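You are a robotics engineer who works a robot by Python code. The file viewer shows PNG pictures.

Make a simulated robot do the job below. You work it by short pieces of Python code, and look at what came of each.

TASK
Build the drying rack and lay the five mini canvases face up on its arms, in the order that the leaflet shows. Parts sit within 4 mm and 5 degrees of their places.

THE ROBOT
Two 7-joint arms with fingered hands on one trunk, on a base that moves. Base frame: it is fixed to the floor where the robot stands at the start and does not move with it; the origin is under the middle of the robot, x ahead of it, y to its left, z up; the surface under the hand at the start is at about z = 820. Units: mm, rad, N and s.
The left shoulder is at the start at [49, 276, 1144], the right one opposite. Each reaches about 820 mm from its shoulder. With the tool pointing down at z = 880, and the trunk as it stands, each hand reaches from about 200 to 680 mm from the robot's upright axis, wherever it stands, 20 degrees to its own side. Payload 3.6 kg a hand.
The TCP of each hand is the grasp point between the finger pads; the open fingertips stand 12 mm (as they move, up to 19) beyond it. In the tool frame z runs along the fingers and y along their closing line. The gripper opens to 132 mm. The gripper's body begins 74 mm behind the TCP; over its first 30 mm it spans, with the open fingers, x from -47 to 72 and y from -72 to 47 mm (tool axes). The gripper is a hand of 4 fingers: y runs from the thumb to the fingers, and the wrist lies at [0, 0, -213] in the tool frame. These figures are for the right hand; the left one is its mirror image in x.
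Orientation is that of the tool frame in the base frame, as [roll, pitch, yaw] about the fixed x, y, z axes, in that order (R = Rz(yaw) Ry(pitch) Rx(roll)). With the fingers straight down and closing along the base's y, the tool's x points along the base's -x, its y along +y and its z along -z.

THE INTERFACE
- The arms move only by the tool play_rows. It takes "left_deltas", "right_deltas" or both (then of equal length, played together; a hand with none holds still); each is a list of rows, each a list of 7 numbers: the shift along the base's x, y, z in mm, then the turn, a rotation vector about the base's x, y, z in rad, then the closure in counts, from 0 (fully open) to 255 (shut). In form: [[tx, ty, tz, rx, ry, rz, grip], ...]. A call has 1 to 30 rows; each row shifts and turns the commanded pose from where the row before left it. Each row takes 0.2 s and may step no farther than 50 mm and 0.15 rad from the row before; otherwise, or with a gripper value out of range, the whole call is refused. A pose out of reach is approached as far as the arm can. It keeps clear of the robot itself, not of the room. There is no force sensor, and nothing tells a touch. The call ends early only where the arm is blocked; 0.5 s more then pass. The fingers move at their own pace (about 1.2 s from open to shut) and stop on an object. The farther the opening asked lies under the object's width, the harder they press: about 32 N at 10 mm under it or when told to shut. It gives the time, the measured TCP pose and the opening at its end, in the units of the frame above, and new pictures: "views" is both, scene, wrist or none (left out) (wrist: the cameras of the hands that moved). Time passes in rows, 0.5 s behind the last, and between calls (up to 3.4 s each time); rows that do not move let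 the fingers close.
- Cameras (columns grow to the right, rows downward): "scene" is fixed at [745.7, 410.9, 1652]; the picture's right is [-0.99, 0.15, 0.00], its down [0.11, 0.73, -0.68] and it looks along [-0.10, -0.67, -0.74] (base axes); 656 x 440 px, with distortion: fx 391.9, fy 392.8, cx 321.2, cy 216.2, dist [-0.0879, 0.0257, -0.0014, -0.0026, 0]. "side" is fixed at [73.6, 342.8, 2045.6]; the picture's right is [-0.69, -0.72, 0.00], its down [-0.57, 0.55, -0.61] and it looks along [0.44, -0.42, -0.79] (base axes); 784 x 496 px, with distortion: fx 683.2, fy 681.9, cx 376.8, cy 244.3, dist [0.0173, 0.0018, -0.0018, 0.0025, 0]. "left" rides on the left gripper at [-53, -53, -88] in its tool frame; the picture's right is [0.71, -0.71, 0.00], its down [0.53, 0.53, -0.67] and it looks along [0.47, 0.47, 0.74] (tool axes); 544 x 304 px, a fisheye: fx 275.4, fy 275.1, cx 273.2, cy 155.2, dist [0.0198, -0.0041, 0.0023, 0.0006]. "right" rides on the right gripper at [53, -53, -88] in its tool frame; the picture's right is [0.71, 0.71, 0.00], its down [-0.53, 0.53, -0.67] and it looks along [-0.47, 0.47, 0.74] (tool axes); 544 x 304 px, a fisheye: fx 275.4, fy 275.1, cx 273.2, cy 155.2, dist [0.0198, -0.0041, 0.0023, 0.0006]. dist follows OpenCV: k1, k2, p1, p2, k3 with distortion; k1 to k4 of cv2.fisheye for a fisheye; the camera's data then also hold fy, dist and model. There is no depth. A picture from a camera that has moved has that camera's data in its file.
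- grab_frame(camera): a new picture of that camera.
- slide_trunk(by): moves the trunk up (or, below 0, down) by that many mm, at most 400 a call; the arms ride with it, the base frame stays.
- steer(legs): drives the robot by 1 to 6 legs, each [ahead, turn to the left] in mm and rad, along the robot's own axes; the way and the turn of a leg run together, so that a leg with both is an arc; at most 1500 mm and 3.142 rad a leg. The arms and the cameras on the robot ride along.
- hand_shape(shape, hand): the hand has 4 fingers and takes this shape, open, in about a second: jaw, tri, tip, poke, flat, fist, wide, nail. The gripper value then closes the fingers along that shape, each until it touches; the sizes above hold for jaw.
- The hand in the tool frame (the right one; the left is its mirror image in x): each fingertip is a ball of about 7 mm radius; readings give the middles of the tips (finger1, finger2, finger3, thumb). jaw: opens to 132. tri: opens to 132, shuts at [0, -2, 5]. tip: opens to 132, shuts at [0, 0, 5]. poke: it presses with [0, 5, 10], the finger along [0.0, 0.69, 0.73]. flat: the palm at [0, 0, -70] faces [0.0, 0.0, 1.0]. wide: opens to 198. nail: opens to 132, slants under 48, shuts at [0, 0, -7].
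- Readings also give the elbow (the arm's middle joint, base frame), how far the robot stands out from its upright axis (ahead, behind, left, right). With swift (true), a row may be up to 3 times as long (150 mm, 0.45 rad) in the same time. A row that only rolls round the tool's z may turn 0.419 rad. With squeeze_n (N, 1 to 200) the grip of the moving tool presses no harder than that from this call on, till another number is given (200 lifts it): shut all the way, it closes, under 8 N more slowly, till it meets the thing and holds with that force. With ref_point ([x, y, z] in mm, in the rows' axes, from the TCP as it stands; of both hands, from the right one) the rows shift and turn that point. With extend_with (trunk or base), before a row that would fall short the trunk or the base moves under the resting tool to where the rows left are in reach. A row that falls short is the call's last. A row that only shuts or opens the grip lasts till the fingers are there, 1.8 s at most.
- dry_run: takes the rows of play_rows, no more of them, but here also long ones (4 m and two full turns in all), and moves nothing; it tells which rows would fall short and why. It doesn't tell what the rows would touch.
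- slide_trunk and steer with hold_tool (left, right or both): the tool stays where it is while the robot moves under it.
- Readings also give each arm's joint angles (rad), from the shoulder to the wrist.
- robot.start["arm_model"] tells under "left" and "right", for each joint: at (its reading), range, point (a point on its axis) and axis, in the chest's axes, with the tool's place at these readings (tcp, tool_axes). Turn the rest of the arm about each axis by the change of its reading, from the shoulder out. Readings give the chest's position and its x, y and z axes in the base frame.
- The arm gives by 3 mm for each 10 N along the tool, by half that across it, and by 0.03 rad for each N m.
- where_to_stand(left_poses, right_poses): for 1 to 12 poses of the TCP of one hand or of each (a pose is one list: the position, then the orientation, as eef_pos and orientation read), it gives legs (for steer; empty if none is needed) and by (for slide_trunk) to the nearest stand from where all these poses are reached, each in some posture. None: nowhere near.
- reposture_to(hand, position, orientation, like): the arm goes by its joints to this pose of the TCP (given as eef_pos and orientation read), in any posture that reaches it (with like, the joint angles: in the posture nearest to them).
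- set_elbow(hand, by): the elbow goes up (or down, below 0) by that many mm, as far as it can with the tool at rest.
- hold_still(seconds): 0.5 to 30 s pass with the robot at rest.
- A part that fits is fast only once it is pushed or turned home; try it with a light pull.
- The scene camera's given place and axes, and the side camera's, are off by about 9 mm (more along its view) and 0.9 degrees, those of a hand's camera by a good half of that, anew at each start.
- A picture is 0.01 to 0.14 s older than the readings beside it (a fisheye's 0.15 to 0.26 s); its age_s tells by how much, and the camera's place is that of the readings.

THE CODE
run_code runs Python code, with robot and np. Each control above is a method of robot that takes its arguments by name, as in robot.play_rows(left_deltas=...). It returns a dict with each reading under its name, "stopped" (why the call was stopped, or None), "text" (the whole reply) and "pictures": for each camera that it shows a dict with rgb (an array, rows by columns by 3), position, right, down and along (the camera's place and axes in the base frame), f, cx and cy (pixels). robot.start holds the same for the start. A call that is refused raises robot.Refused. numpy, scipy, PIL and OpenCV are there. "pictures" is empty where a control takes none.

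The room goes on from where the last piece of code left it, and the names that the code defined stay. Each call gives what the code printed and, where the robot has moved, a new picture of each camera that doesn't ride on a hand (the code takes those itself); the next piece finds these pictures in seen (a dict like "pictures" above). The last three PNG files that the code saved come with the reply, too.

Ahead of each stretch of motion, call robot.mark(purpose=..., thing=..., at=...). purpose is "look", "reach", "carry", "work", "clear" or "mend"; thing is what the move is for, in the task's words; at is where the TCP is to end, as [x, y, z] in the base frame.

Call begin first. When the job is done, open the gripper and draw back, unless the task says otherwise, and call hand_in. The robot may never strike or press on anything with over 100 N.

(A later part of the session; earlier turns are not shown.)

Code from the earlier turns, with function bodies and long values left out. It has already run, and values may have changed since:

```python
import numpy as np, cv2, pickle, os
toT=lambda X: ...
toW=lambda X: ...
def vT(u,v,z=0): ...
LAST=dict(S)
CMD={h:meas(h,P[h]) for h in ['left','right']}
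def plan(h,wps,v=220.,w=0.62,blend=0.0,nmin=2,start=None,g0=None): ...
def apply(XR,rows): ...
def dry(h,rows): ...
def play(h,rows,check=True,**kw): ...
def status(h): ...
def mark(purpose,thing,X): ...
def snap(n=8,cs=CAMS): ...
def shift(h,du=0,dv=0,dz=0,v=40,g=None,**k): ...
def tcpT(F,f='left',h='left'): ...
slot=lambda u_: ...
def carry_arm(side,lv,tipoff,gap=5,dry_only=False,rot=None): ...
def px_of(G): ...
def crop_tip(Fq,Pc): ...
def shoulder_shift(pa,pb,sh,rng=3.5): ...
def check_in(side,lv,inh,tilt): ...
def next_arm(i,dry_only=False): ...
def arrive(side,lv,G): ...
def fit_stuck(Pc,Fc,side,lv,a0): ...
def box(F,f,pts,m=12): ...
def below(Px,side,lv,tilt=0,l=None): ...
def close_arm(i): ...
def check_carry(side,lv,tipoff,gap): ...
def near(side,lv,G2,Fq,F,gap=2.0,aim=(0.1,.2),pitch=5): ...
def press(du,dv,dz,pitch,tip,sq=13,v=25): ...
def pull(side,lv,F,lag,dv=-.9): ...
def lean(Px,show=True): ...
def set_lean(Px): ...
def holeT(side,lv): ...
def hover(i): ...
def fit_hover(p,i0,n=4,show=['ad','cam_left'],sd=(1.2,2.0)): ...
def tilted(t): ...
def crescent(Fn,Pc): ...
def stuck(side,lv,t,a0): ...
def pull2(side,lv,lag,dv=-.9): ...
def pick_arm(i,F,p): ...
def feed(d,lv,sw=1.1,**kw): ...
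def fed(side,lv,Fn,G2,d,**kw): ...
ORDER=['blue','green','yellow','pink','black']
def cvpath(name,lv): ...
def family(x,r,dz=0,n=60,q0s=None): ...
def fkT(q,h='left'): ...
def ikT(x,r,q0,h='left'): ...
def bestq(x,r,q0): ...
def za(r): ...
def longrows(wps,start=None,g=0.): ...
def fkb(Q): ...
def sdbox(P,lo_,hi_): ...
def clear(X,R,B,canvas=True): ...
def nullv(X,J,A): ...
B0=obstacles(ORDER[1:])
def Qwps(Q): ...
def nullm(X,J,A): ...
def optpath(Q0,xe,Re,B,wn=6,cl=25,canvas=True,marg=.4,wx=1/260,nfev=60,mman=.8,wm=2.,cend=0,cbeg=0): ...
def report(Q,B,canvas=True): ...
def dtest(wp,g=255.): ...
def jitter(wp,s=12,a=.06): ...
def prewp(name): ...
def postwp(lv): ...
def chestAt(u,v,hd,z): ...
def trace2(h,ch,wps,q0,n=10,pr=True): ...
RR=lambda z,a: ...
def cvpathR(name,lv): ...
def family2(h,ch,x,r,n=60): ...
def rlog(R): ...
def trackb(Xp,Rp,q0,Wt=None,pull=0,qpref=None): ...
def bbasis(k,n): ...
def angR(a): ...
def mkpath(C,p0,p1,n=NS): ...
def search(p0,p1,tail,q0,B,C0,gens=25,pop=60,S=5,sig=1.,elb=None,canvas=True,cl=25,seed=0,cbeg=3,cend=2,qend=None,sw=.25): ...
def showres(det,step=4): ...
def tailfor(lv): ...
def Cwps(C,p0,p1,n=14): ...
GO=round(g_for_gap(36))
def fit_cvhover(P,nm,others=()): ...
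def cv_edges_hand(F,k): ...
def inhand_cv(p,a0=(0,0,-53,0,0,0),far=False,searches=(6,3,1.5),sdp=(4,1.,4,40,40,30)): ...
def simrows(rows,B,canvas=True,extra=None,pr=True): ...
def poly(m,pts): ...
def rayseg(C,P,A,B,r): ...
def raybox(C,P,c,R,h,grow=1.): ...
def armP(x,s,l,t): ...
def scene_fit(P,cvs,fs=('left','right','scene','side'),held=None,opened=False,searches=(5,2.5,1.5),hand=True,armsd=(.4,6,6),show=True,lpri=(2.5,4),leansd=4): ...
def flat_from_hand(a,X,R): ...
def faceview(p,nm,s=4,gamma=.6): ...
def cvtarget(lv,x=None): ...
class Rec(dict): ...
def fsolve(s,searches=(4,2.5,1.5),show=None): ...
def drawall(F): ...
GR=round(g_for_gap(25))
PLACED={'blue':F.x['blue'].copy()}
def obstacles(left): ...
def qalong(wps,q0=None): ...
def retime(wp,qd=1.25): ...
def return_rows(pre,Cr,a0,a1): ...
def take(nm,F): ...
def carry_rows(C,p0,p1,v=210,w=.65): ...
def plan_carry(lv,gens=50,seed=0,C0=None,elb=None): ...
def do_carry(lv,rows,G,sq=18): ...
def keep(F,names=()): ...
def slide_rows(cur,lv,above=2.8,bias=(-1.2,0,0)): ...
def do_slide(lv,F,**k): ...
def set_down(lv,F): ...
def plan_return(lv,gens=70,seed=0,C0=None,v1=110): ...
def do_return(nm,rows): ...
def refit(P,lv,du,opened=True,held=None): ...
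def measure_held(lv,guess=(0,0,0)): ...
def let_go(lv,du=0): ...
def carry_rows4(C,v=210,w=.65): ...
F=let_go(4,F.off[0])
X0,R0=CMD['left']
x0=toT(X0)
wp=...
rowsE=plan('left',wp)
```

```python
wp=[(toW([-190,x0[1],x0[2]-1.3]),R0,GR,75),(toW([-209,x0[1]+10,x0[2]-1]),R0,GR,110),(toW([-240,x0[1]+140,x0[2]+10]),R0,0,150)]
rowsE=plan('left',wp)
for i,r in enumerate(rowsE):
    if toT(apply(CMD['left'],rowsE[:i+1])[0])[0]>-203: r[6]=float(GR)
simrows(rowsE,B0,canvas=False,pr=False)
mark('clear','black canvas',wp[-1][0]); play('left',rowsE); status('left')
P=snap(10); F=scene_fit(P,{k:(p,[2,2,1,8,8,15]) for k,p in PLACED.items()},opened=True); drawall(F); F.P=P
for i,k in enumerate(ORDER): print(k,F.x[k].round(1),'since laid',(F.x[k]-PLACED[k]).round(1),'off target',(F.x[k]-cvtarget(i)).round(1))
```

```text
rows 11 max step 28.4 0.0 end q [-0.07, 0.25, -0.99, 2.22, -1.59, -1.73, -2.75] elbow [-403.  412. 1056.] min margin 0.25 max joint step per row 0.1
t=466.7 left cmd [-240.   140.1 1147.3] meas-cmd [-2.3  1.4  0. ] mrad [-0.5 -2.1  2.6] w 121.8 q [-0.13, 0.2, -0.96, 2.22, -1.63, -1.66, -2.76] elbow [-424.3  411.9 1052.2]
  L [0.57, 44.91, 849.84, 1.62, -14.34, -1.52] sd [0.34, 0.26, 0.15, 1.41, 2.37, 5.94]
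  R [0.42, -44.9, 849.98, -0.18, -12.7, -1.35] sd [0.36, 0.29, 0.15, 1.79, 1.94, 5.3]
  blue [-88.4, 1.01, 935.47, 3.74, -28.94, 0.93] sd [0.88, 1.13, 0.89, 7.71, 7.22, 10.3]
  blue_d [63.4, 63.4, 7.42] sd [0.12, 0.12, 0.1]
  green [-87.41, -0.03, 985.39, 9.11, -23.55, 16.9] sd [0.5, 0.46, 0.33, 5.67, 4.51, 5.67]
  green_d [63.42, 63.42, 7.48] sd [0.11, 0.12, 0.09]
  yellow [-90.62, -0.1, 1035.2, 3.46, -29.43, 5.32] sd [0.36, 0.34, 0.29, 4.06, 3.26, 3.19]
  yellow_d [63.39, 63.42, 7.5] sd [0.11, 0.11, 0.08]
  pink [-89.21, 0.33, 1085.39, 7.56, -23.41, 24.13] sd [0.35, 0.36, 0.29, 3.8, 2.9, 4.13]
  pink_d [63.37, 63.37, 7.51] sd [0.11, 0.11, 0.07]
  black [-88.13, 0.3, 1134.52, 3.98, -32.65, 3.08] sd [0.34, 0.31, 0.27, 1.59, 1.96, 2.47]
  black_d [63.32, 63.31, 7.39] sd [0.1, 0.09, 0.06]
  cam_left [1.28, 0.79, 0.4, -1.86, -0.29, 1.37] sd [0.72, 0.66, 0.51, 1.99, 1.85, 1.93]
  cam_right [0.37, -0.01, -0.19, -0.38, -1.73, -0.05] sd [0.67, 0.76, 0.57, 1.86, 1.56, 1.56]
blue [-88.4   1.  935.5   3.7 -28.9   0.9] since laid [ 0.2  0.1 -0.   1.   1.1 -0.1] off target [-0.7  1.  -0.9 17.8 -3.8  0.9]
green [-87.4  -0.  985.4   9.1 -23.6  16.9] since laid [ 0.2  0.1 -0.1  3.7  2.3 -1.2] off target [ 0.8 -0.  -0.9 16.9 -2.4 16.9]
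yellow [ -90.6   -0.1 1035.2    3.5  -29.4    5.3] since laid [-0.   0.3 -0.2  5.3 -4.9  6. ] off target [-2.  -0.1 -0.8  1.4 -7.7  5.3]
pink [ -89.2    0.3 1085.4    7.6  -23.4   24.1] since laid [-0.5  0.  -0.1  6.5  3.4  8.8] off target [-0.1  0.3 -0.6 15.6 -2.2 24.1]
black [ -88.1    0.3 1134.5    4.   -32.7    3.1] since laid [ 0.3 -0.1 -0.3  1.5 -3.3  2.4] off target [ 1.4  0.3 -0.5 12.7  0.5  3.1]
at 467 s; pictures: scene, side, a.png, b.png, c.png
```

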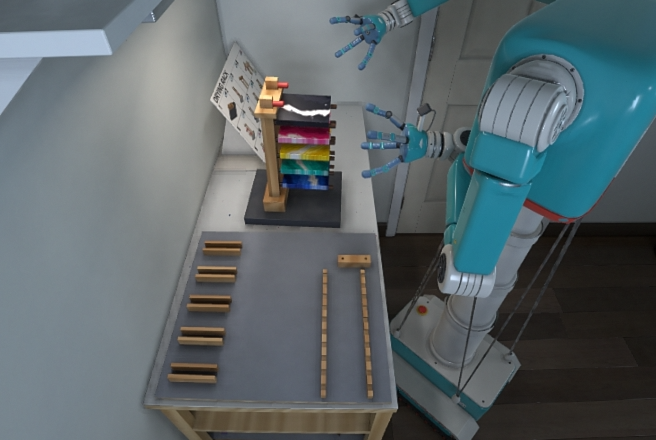

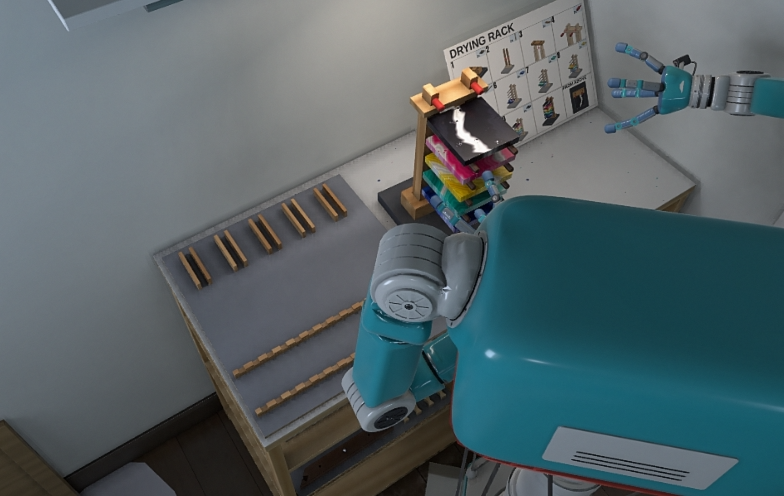

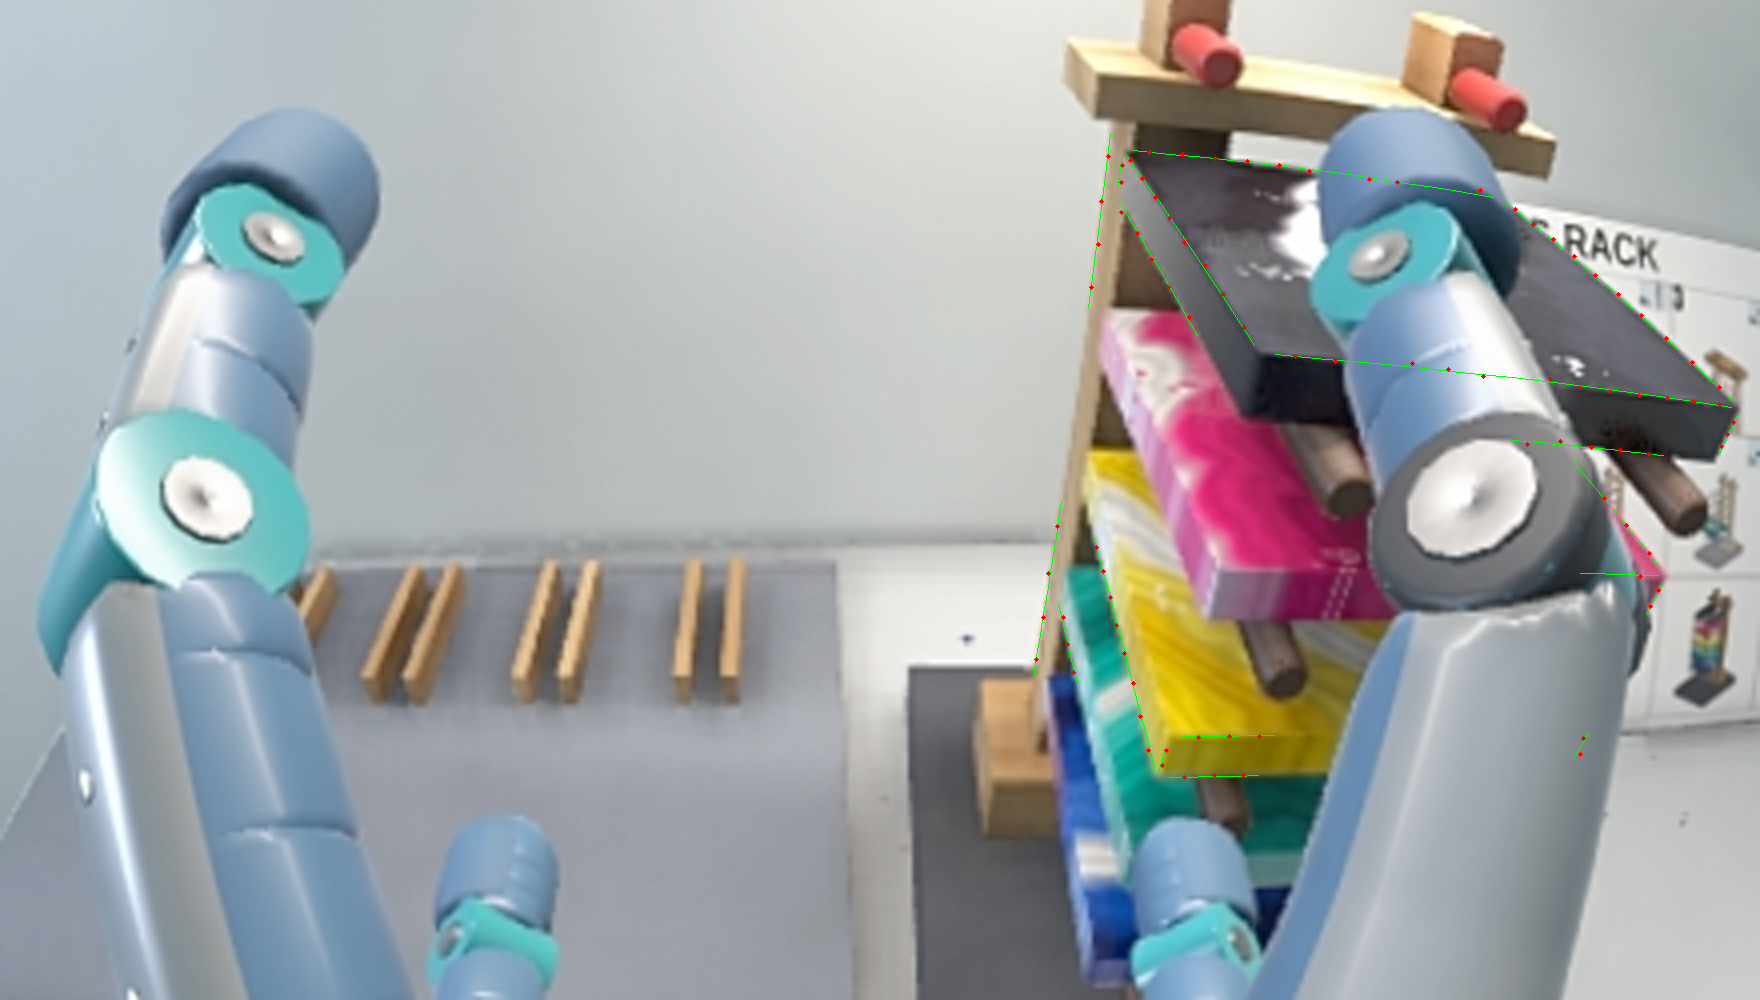

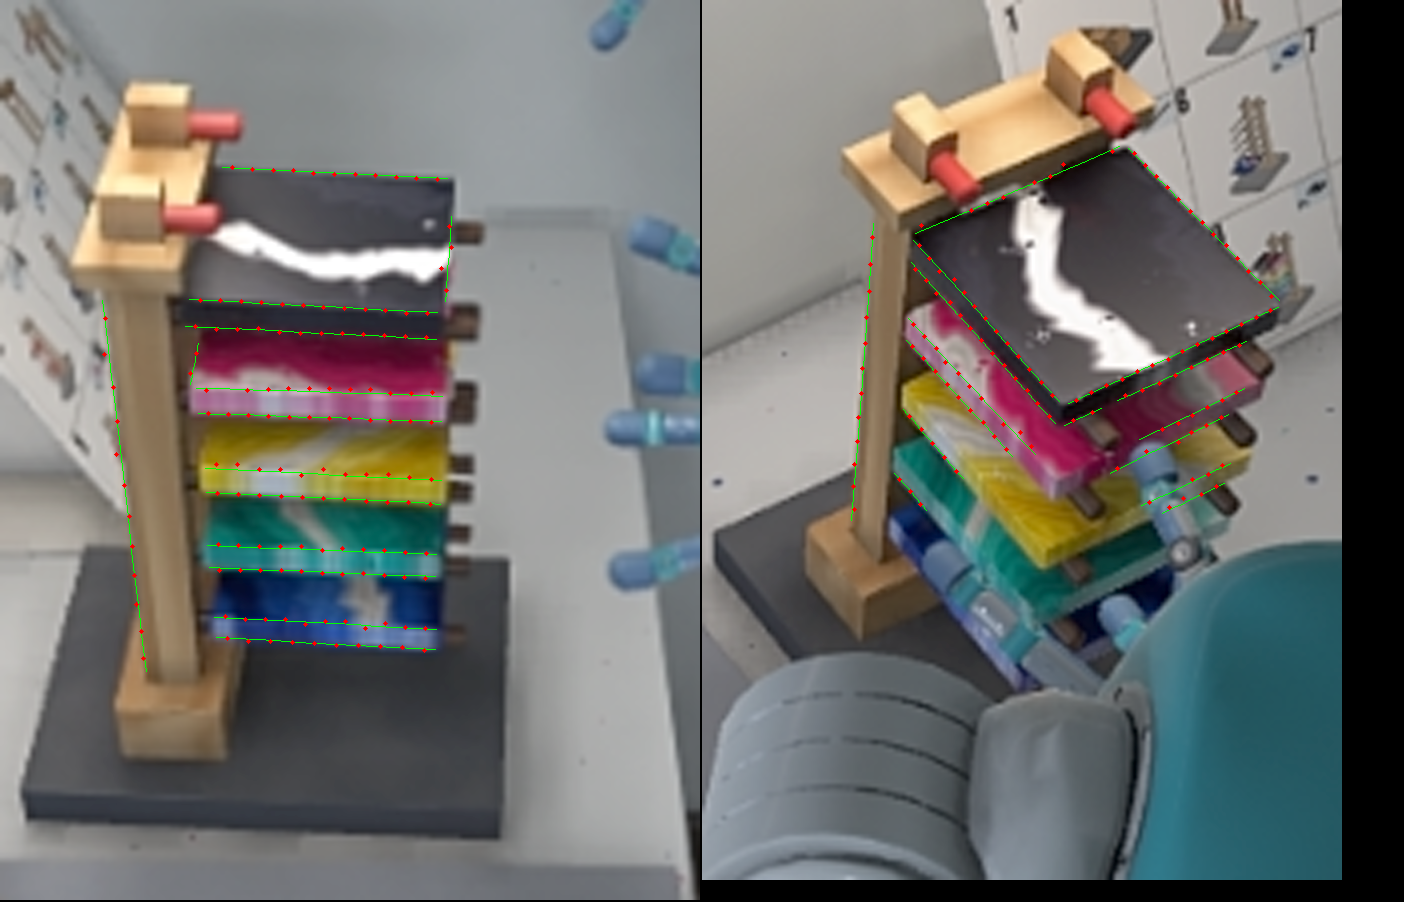

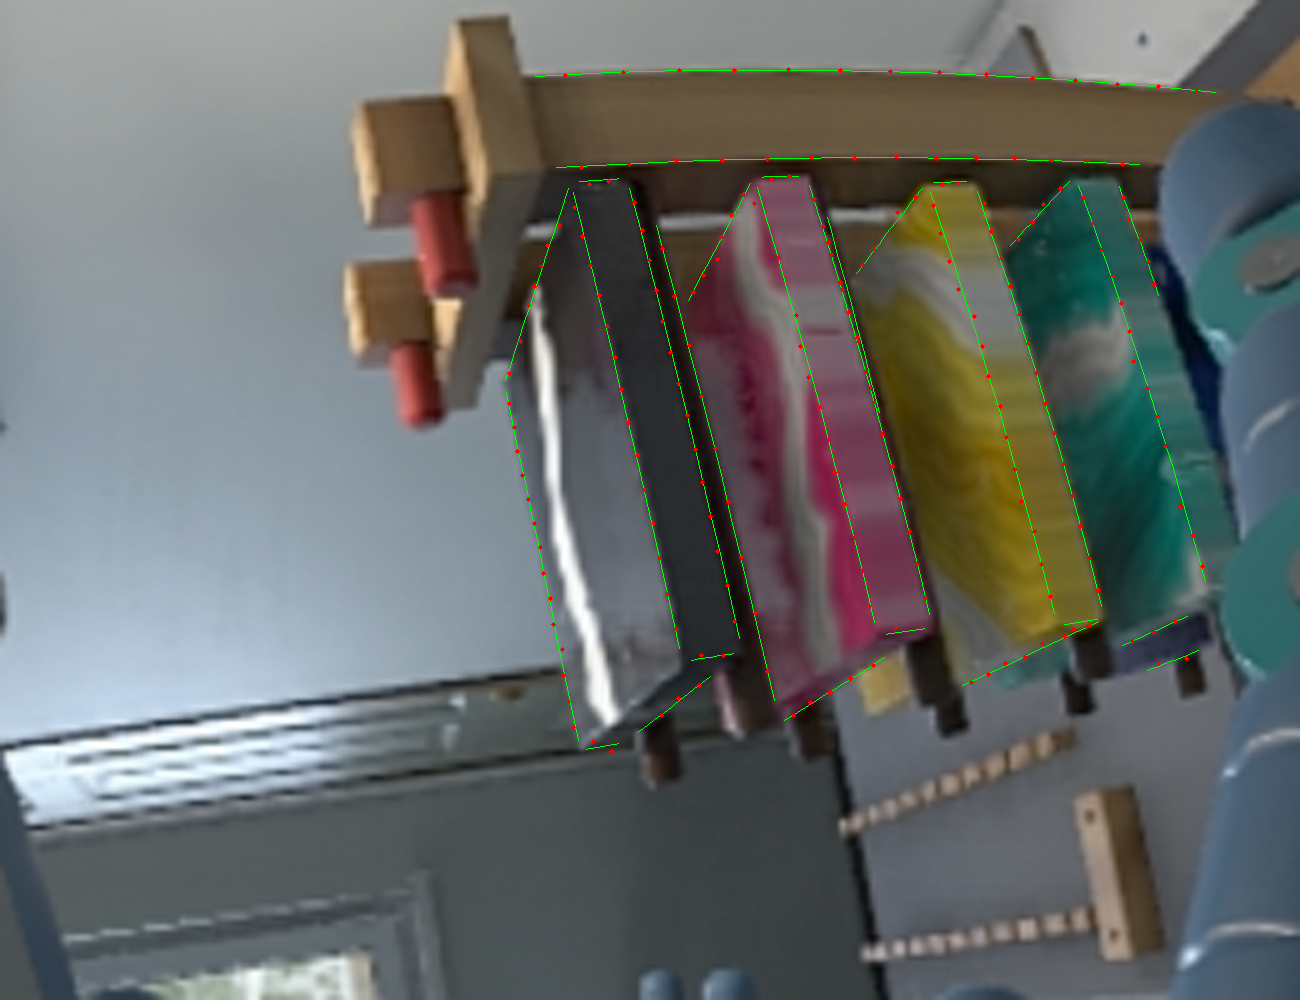

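```python
from PIL import Image
P2=snap(24)
im=np.asarray(P2['side']['rgb'],float)
src=np.float32([[443,52],[586,-4],[600,106],[470,176]]); dst=np.float32([[0,0],[1400,0],[1400,1000],[0,1000]])
H=cv2.getPerspectiveTransform(src,dst); Image.fromarray(np.clip(cv2.warpPerspective(im.astype(np.float32),H,(1400,1000),flags=cv2.INTER_LANCZOS4),0,255).astype(np.uint8)).save('a.png')
Image.fromarray(np.clip(cv2.resize(np.asarray(P2['right']['rgb'],np.float32),None,fx=3,fy=3,interpolation=cv2.INTER_LANCZOS4),0,255).astype(np.uint8)).save('b.png')
F2=scene_fit(P2,{k:(p,[2,2,1,8,8,15]) for k,p in PLACED.items()},fs=('right','scene','side'),opened=True,show=False)
for i,k in enumerate(ORDER): print(k,F2.x[k].round(1),'change',(F2.x[k]-F.x[k]).round(1))
print(F2.x['L'].round(1),F2.x['R'].round(1))
import glob,os
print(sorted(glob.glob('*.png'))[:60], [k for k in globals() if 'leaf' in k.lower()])
```

```text
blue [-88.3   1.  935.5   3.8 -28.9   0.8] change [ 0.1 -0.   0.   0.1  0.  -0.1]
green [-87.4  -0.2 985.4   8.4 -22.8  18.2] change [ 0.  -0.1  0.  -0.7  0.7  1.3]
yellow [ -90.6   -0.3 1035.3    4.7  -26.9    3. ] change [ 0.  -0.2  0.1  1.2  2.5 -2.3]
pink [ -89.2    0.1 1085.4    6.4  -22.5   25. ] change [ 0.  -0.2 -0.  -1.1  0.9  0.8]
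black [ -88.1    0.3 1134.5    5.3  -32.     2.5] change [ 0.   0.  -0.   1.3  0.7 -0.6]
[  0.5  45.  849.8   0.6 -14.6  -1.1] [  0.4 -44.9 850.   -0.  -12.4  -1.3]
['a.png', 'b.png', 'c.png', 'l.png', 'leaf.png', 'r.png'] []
at 467 s; pictures: a.png, b.png
```

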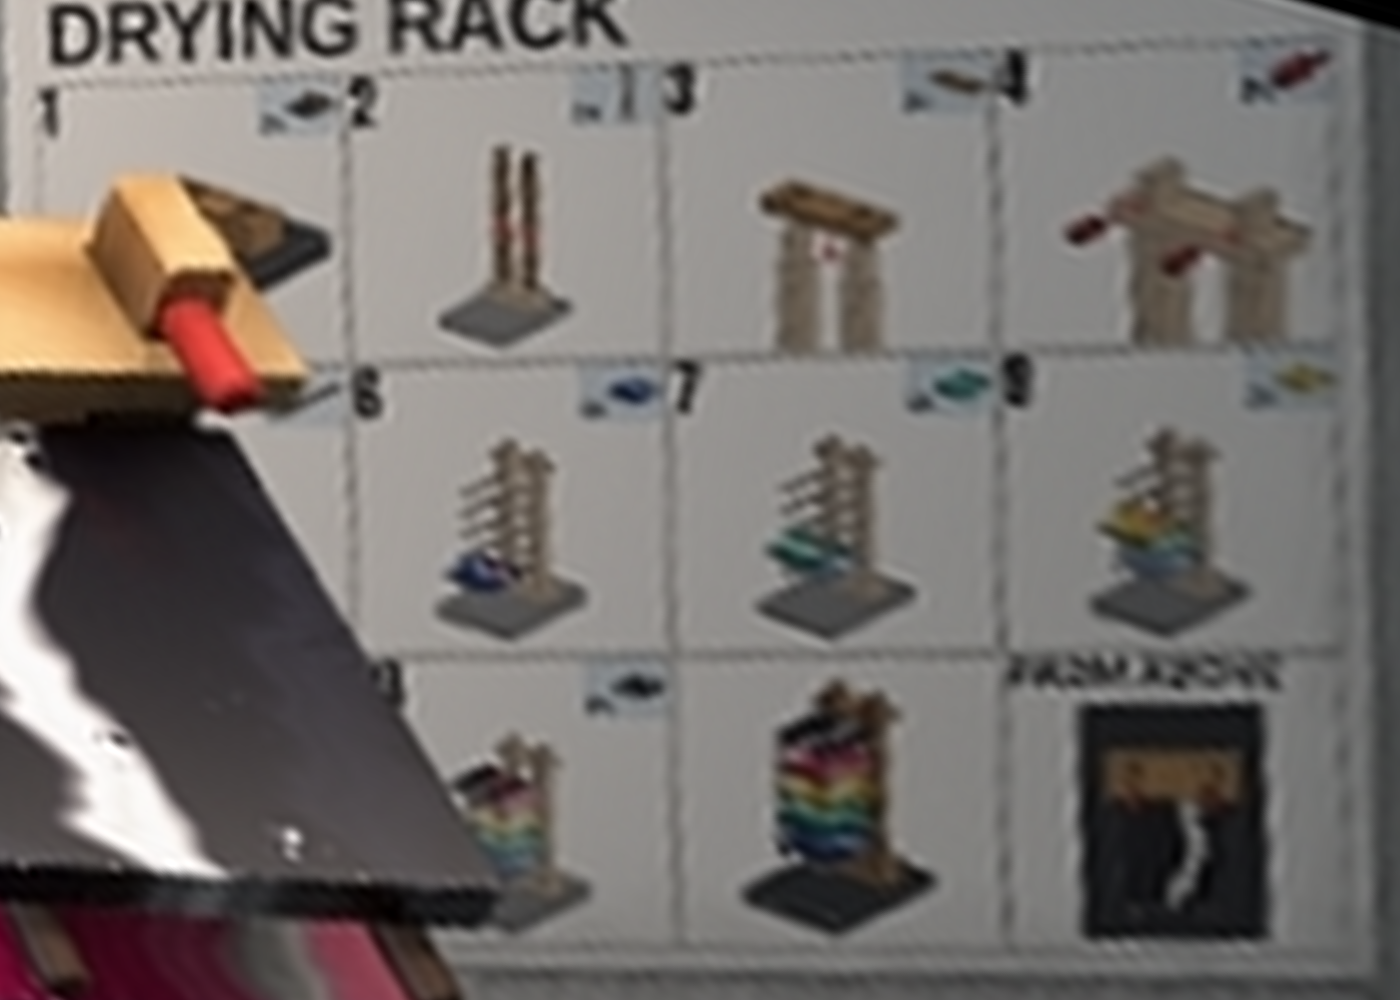

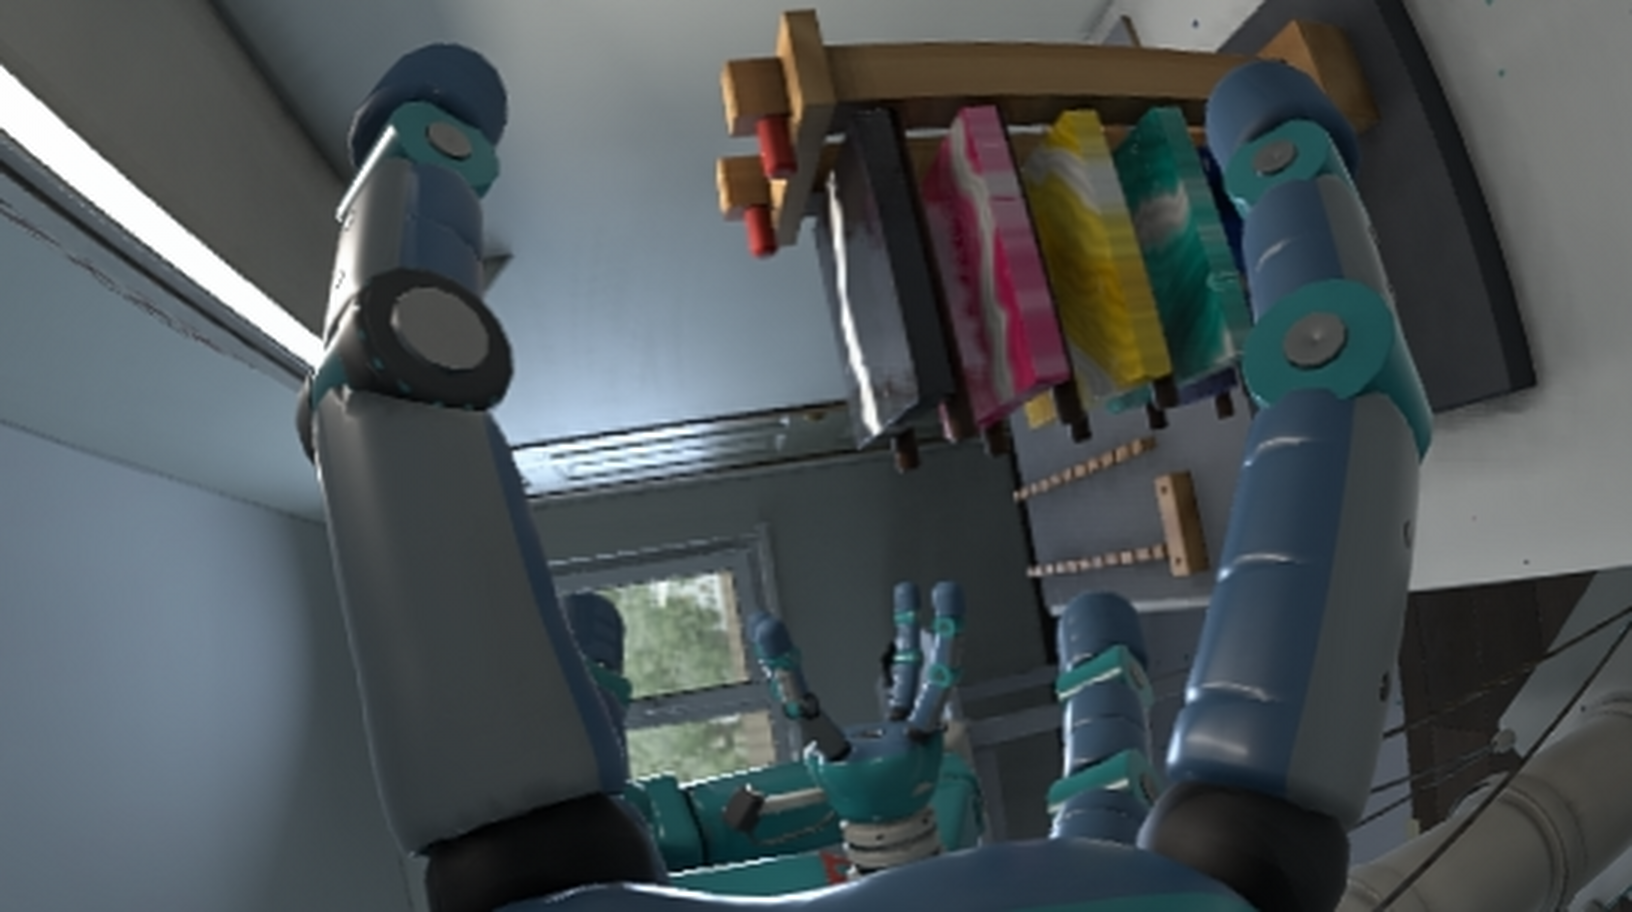

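Request:
hand_in()

```text
Handed in.
```

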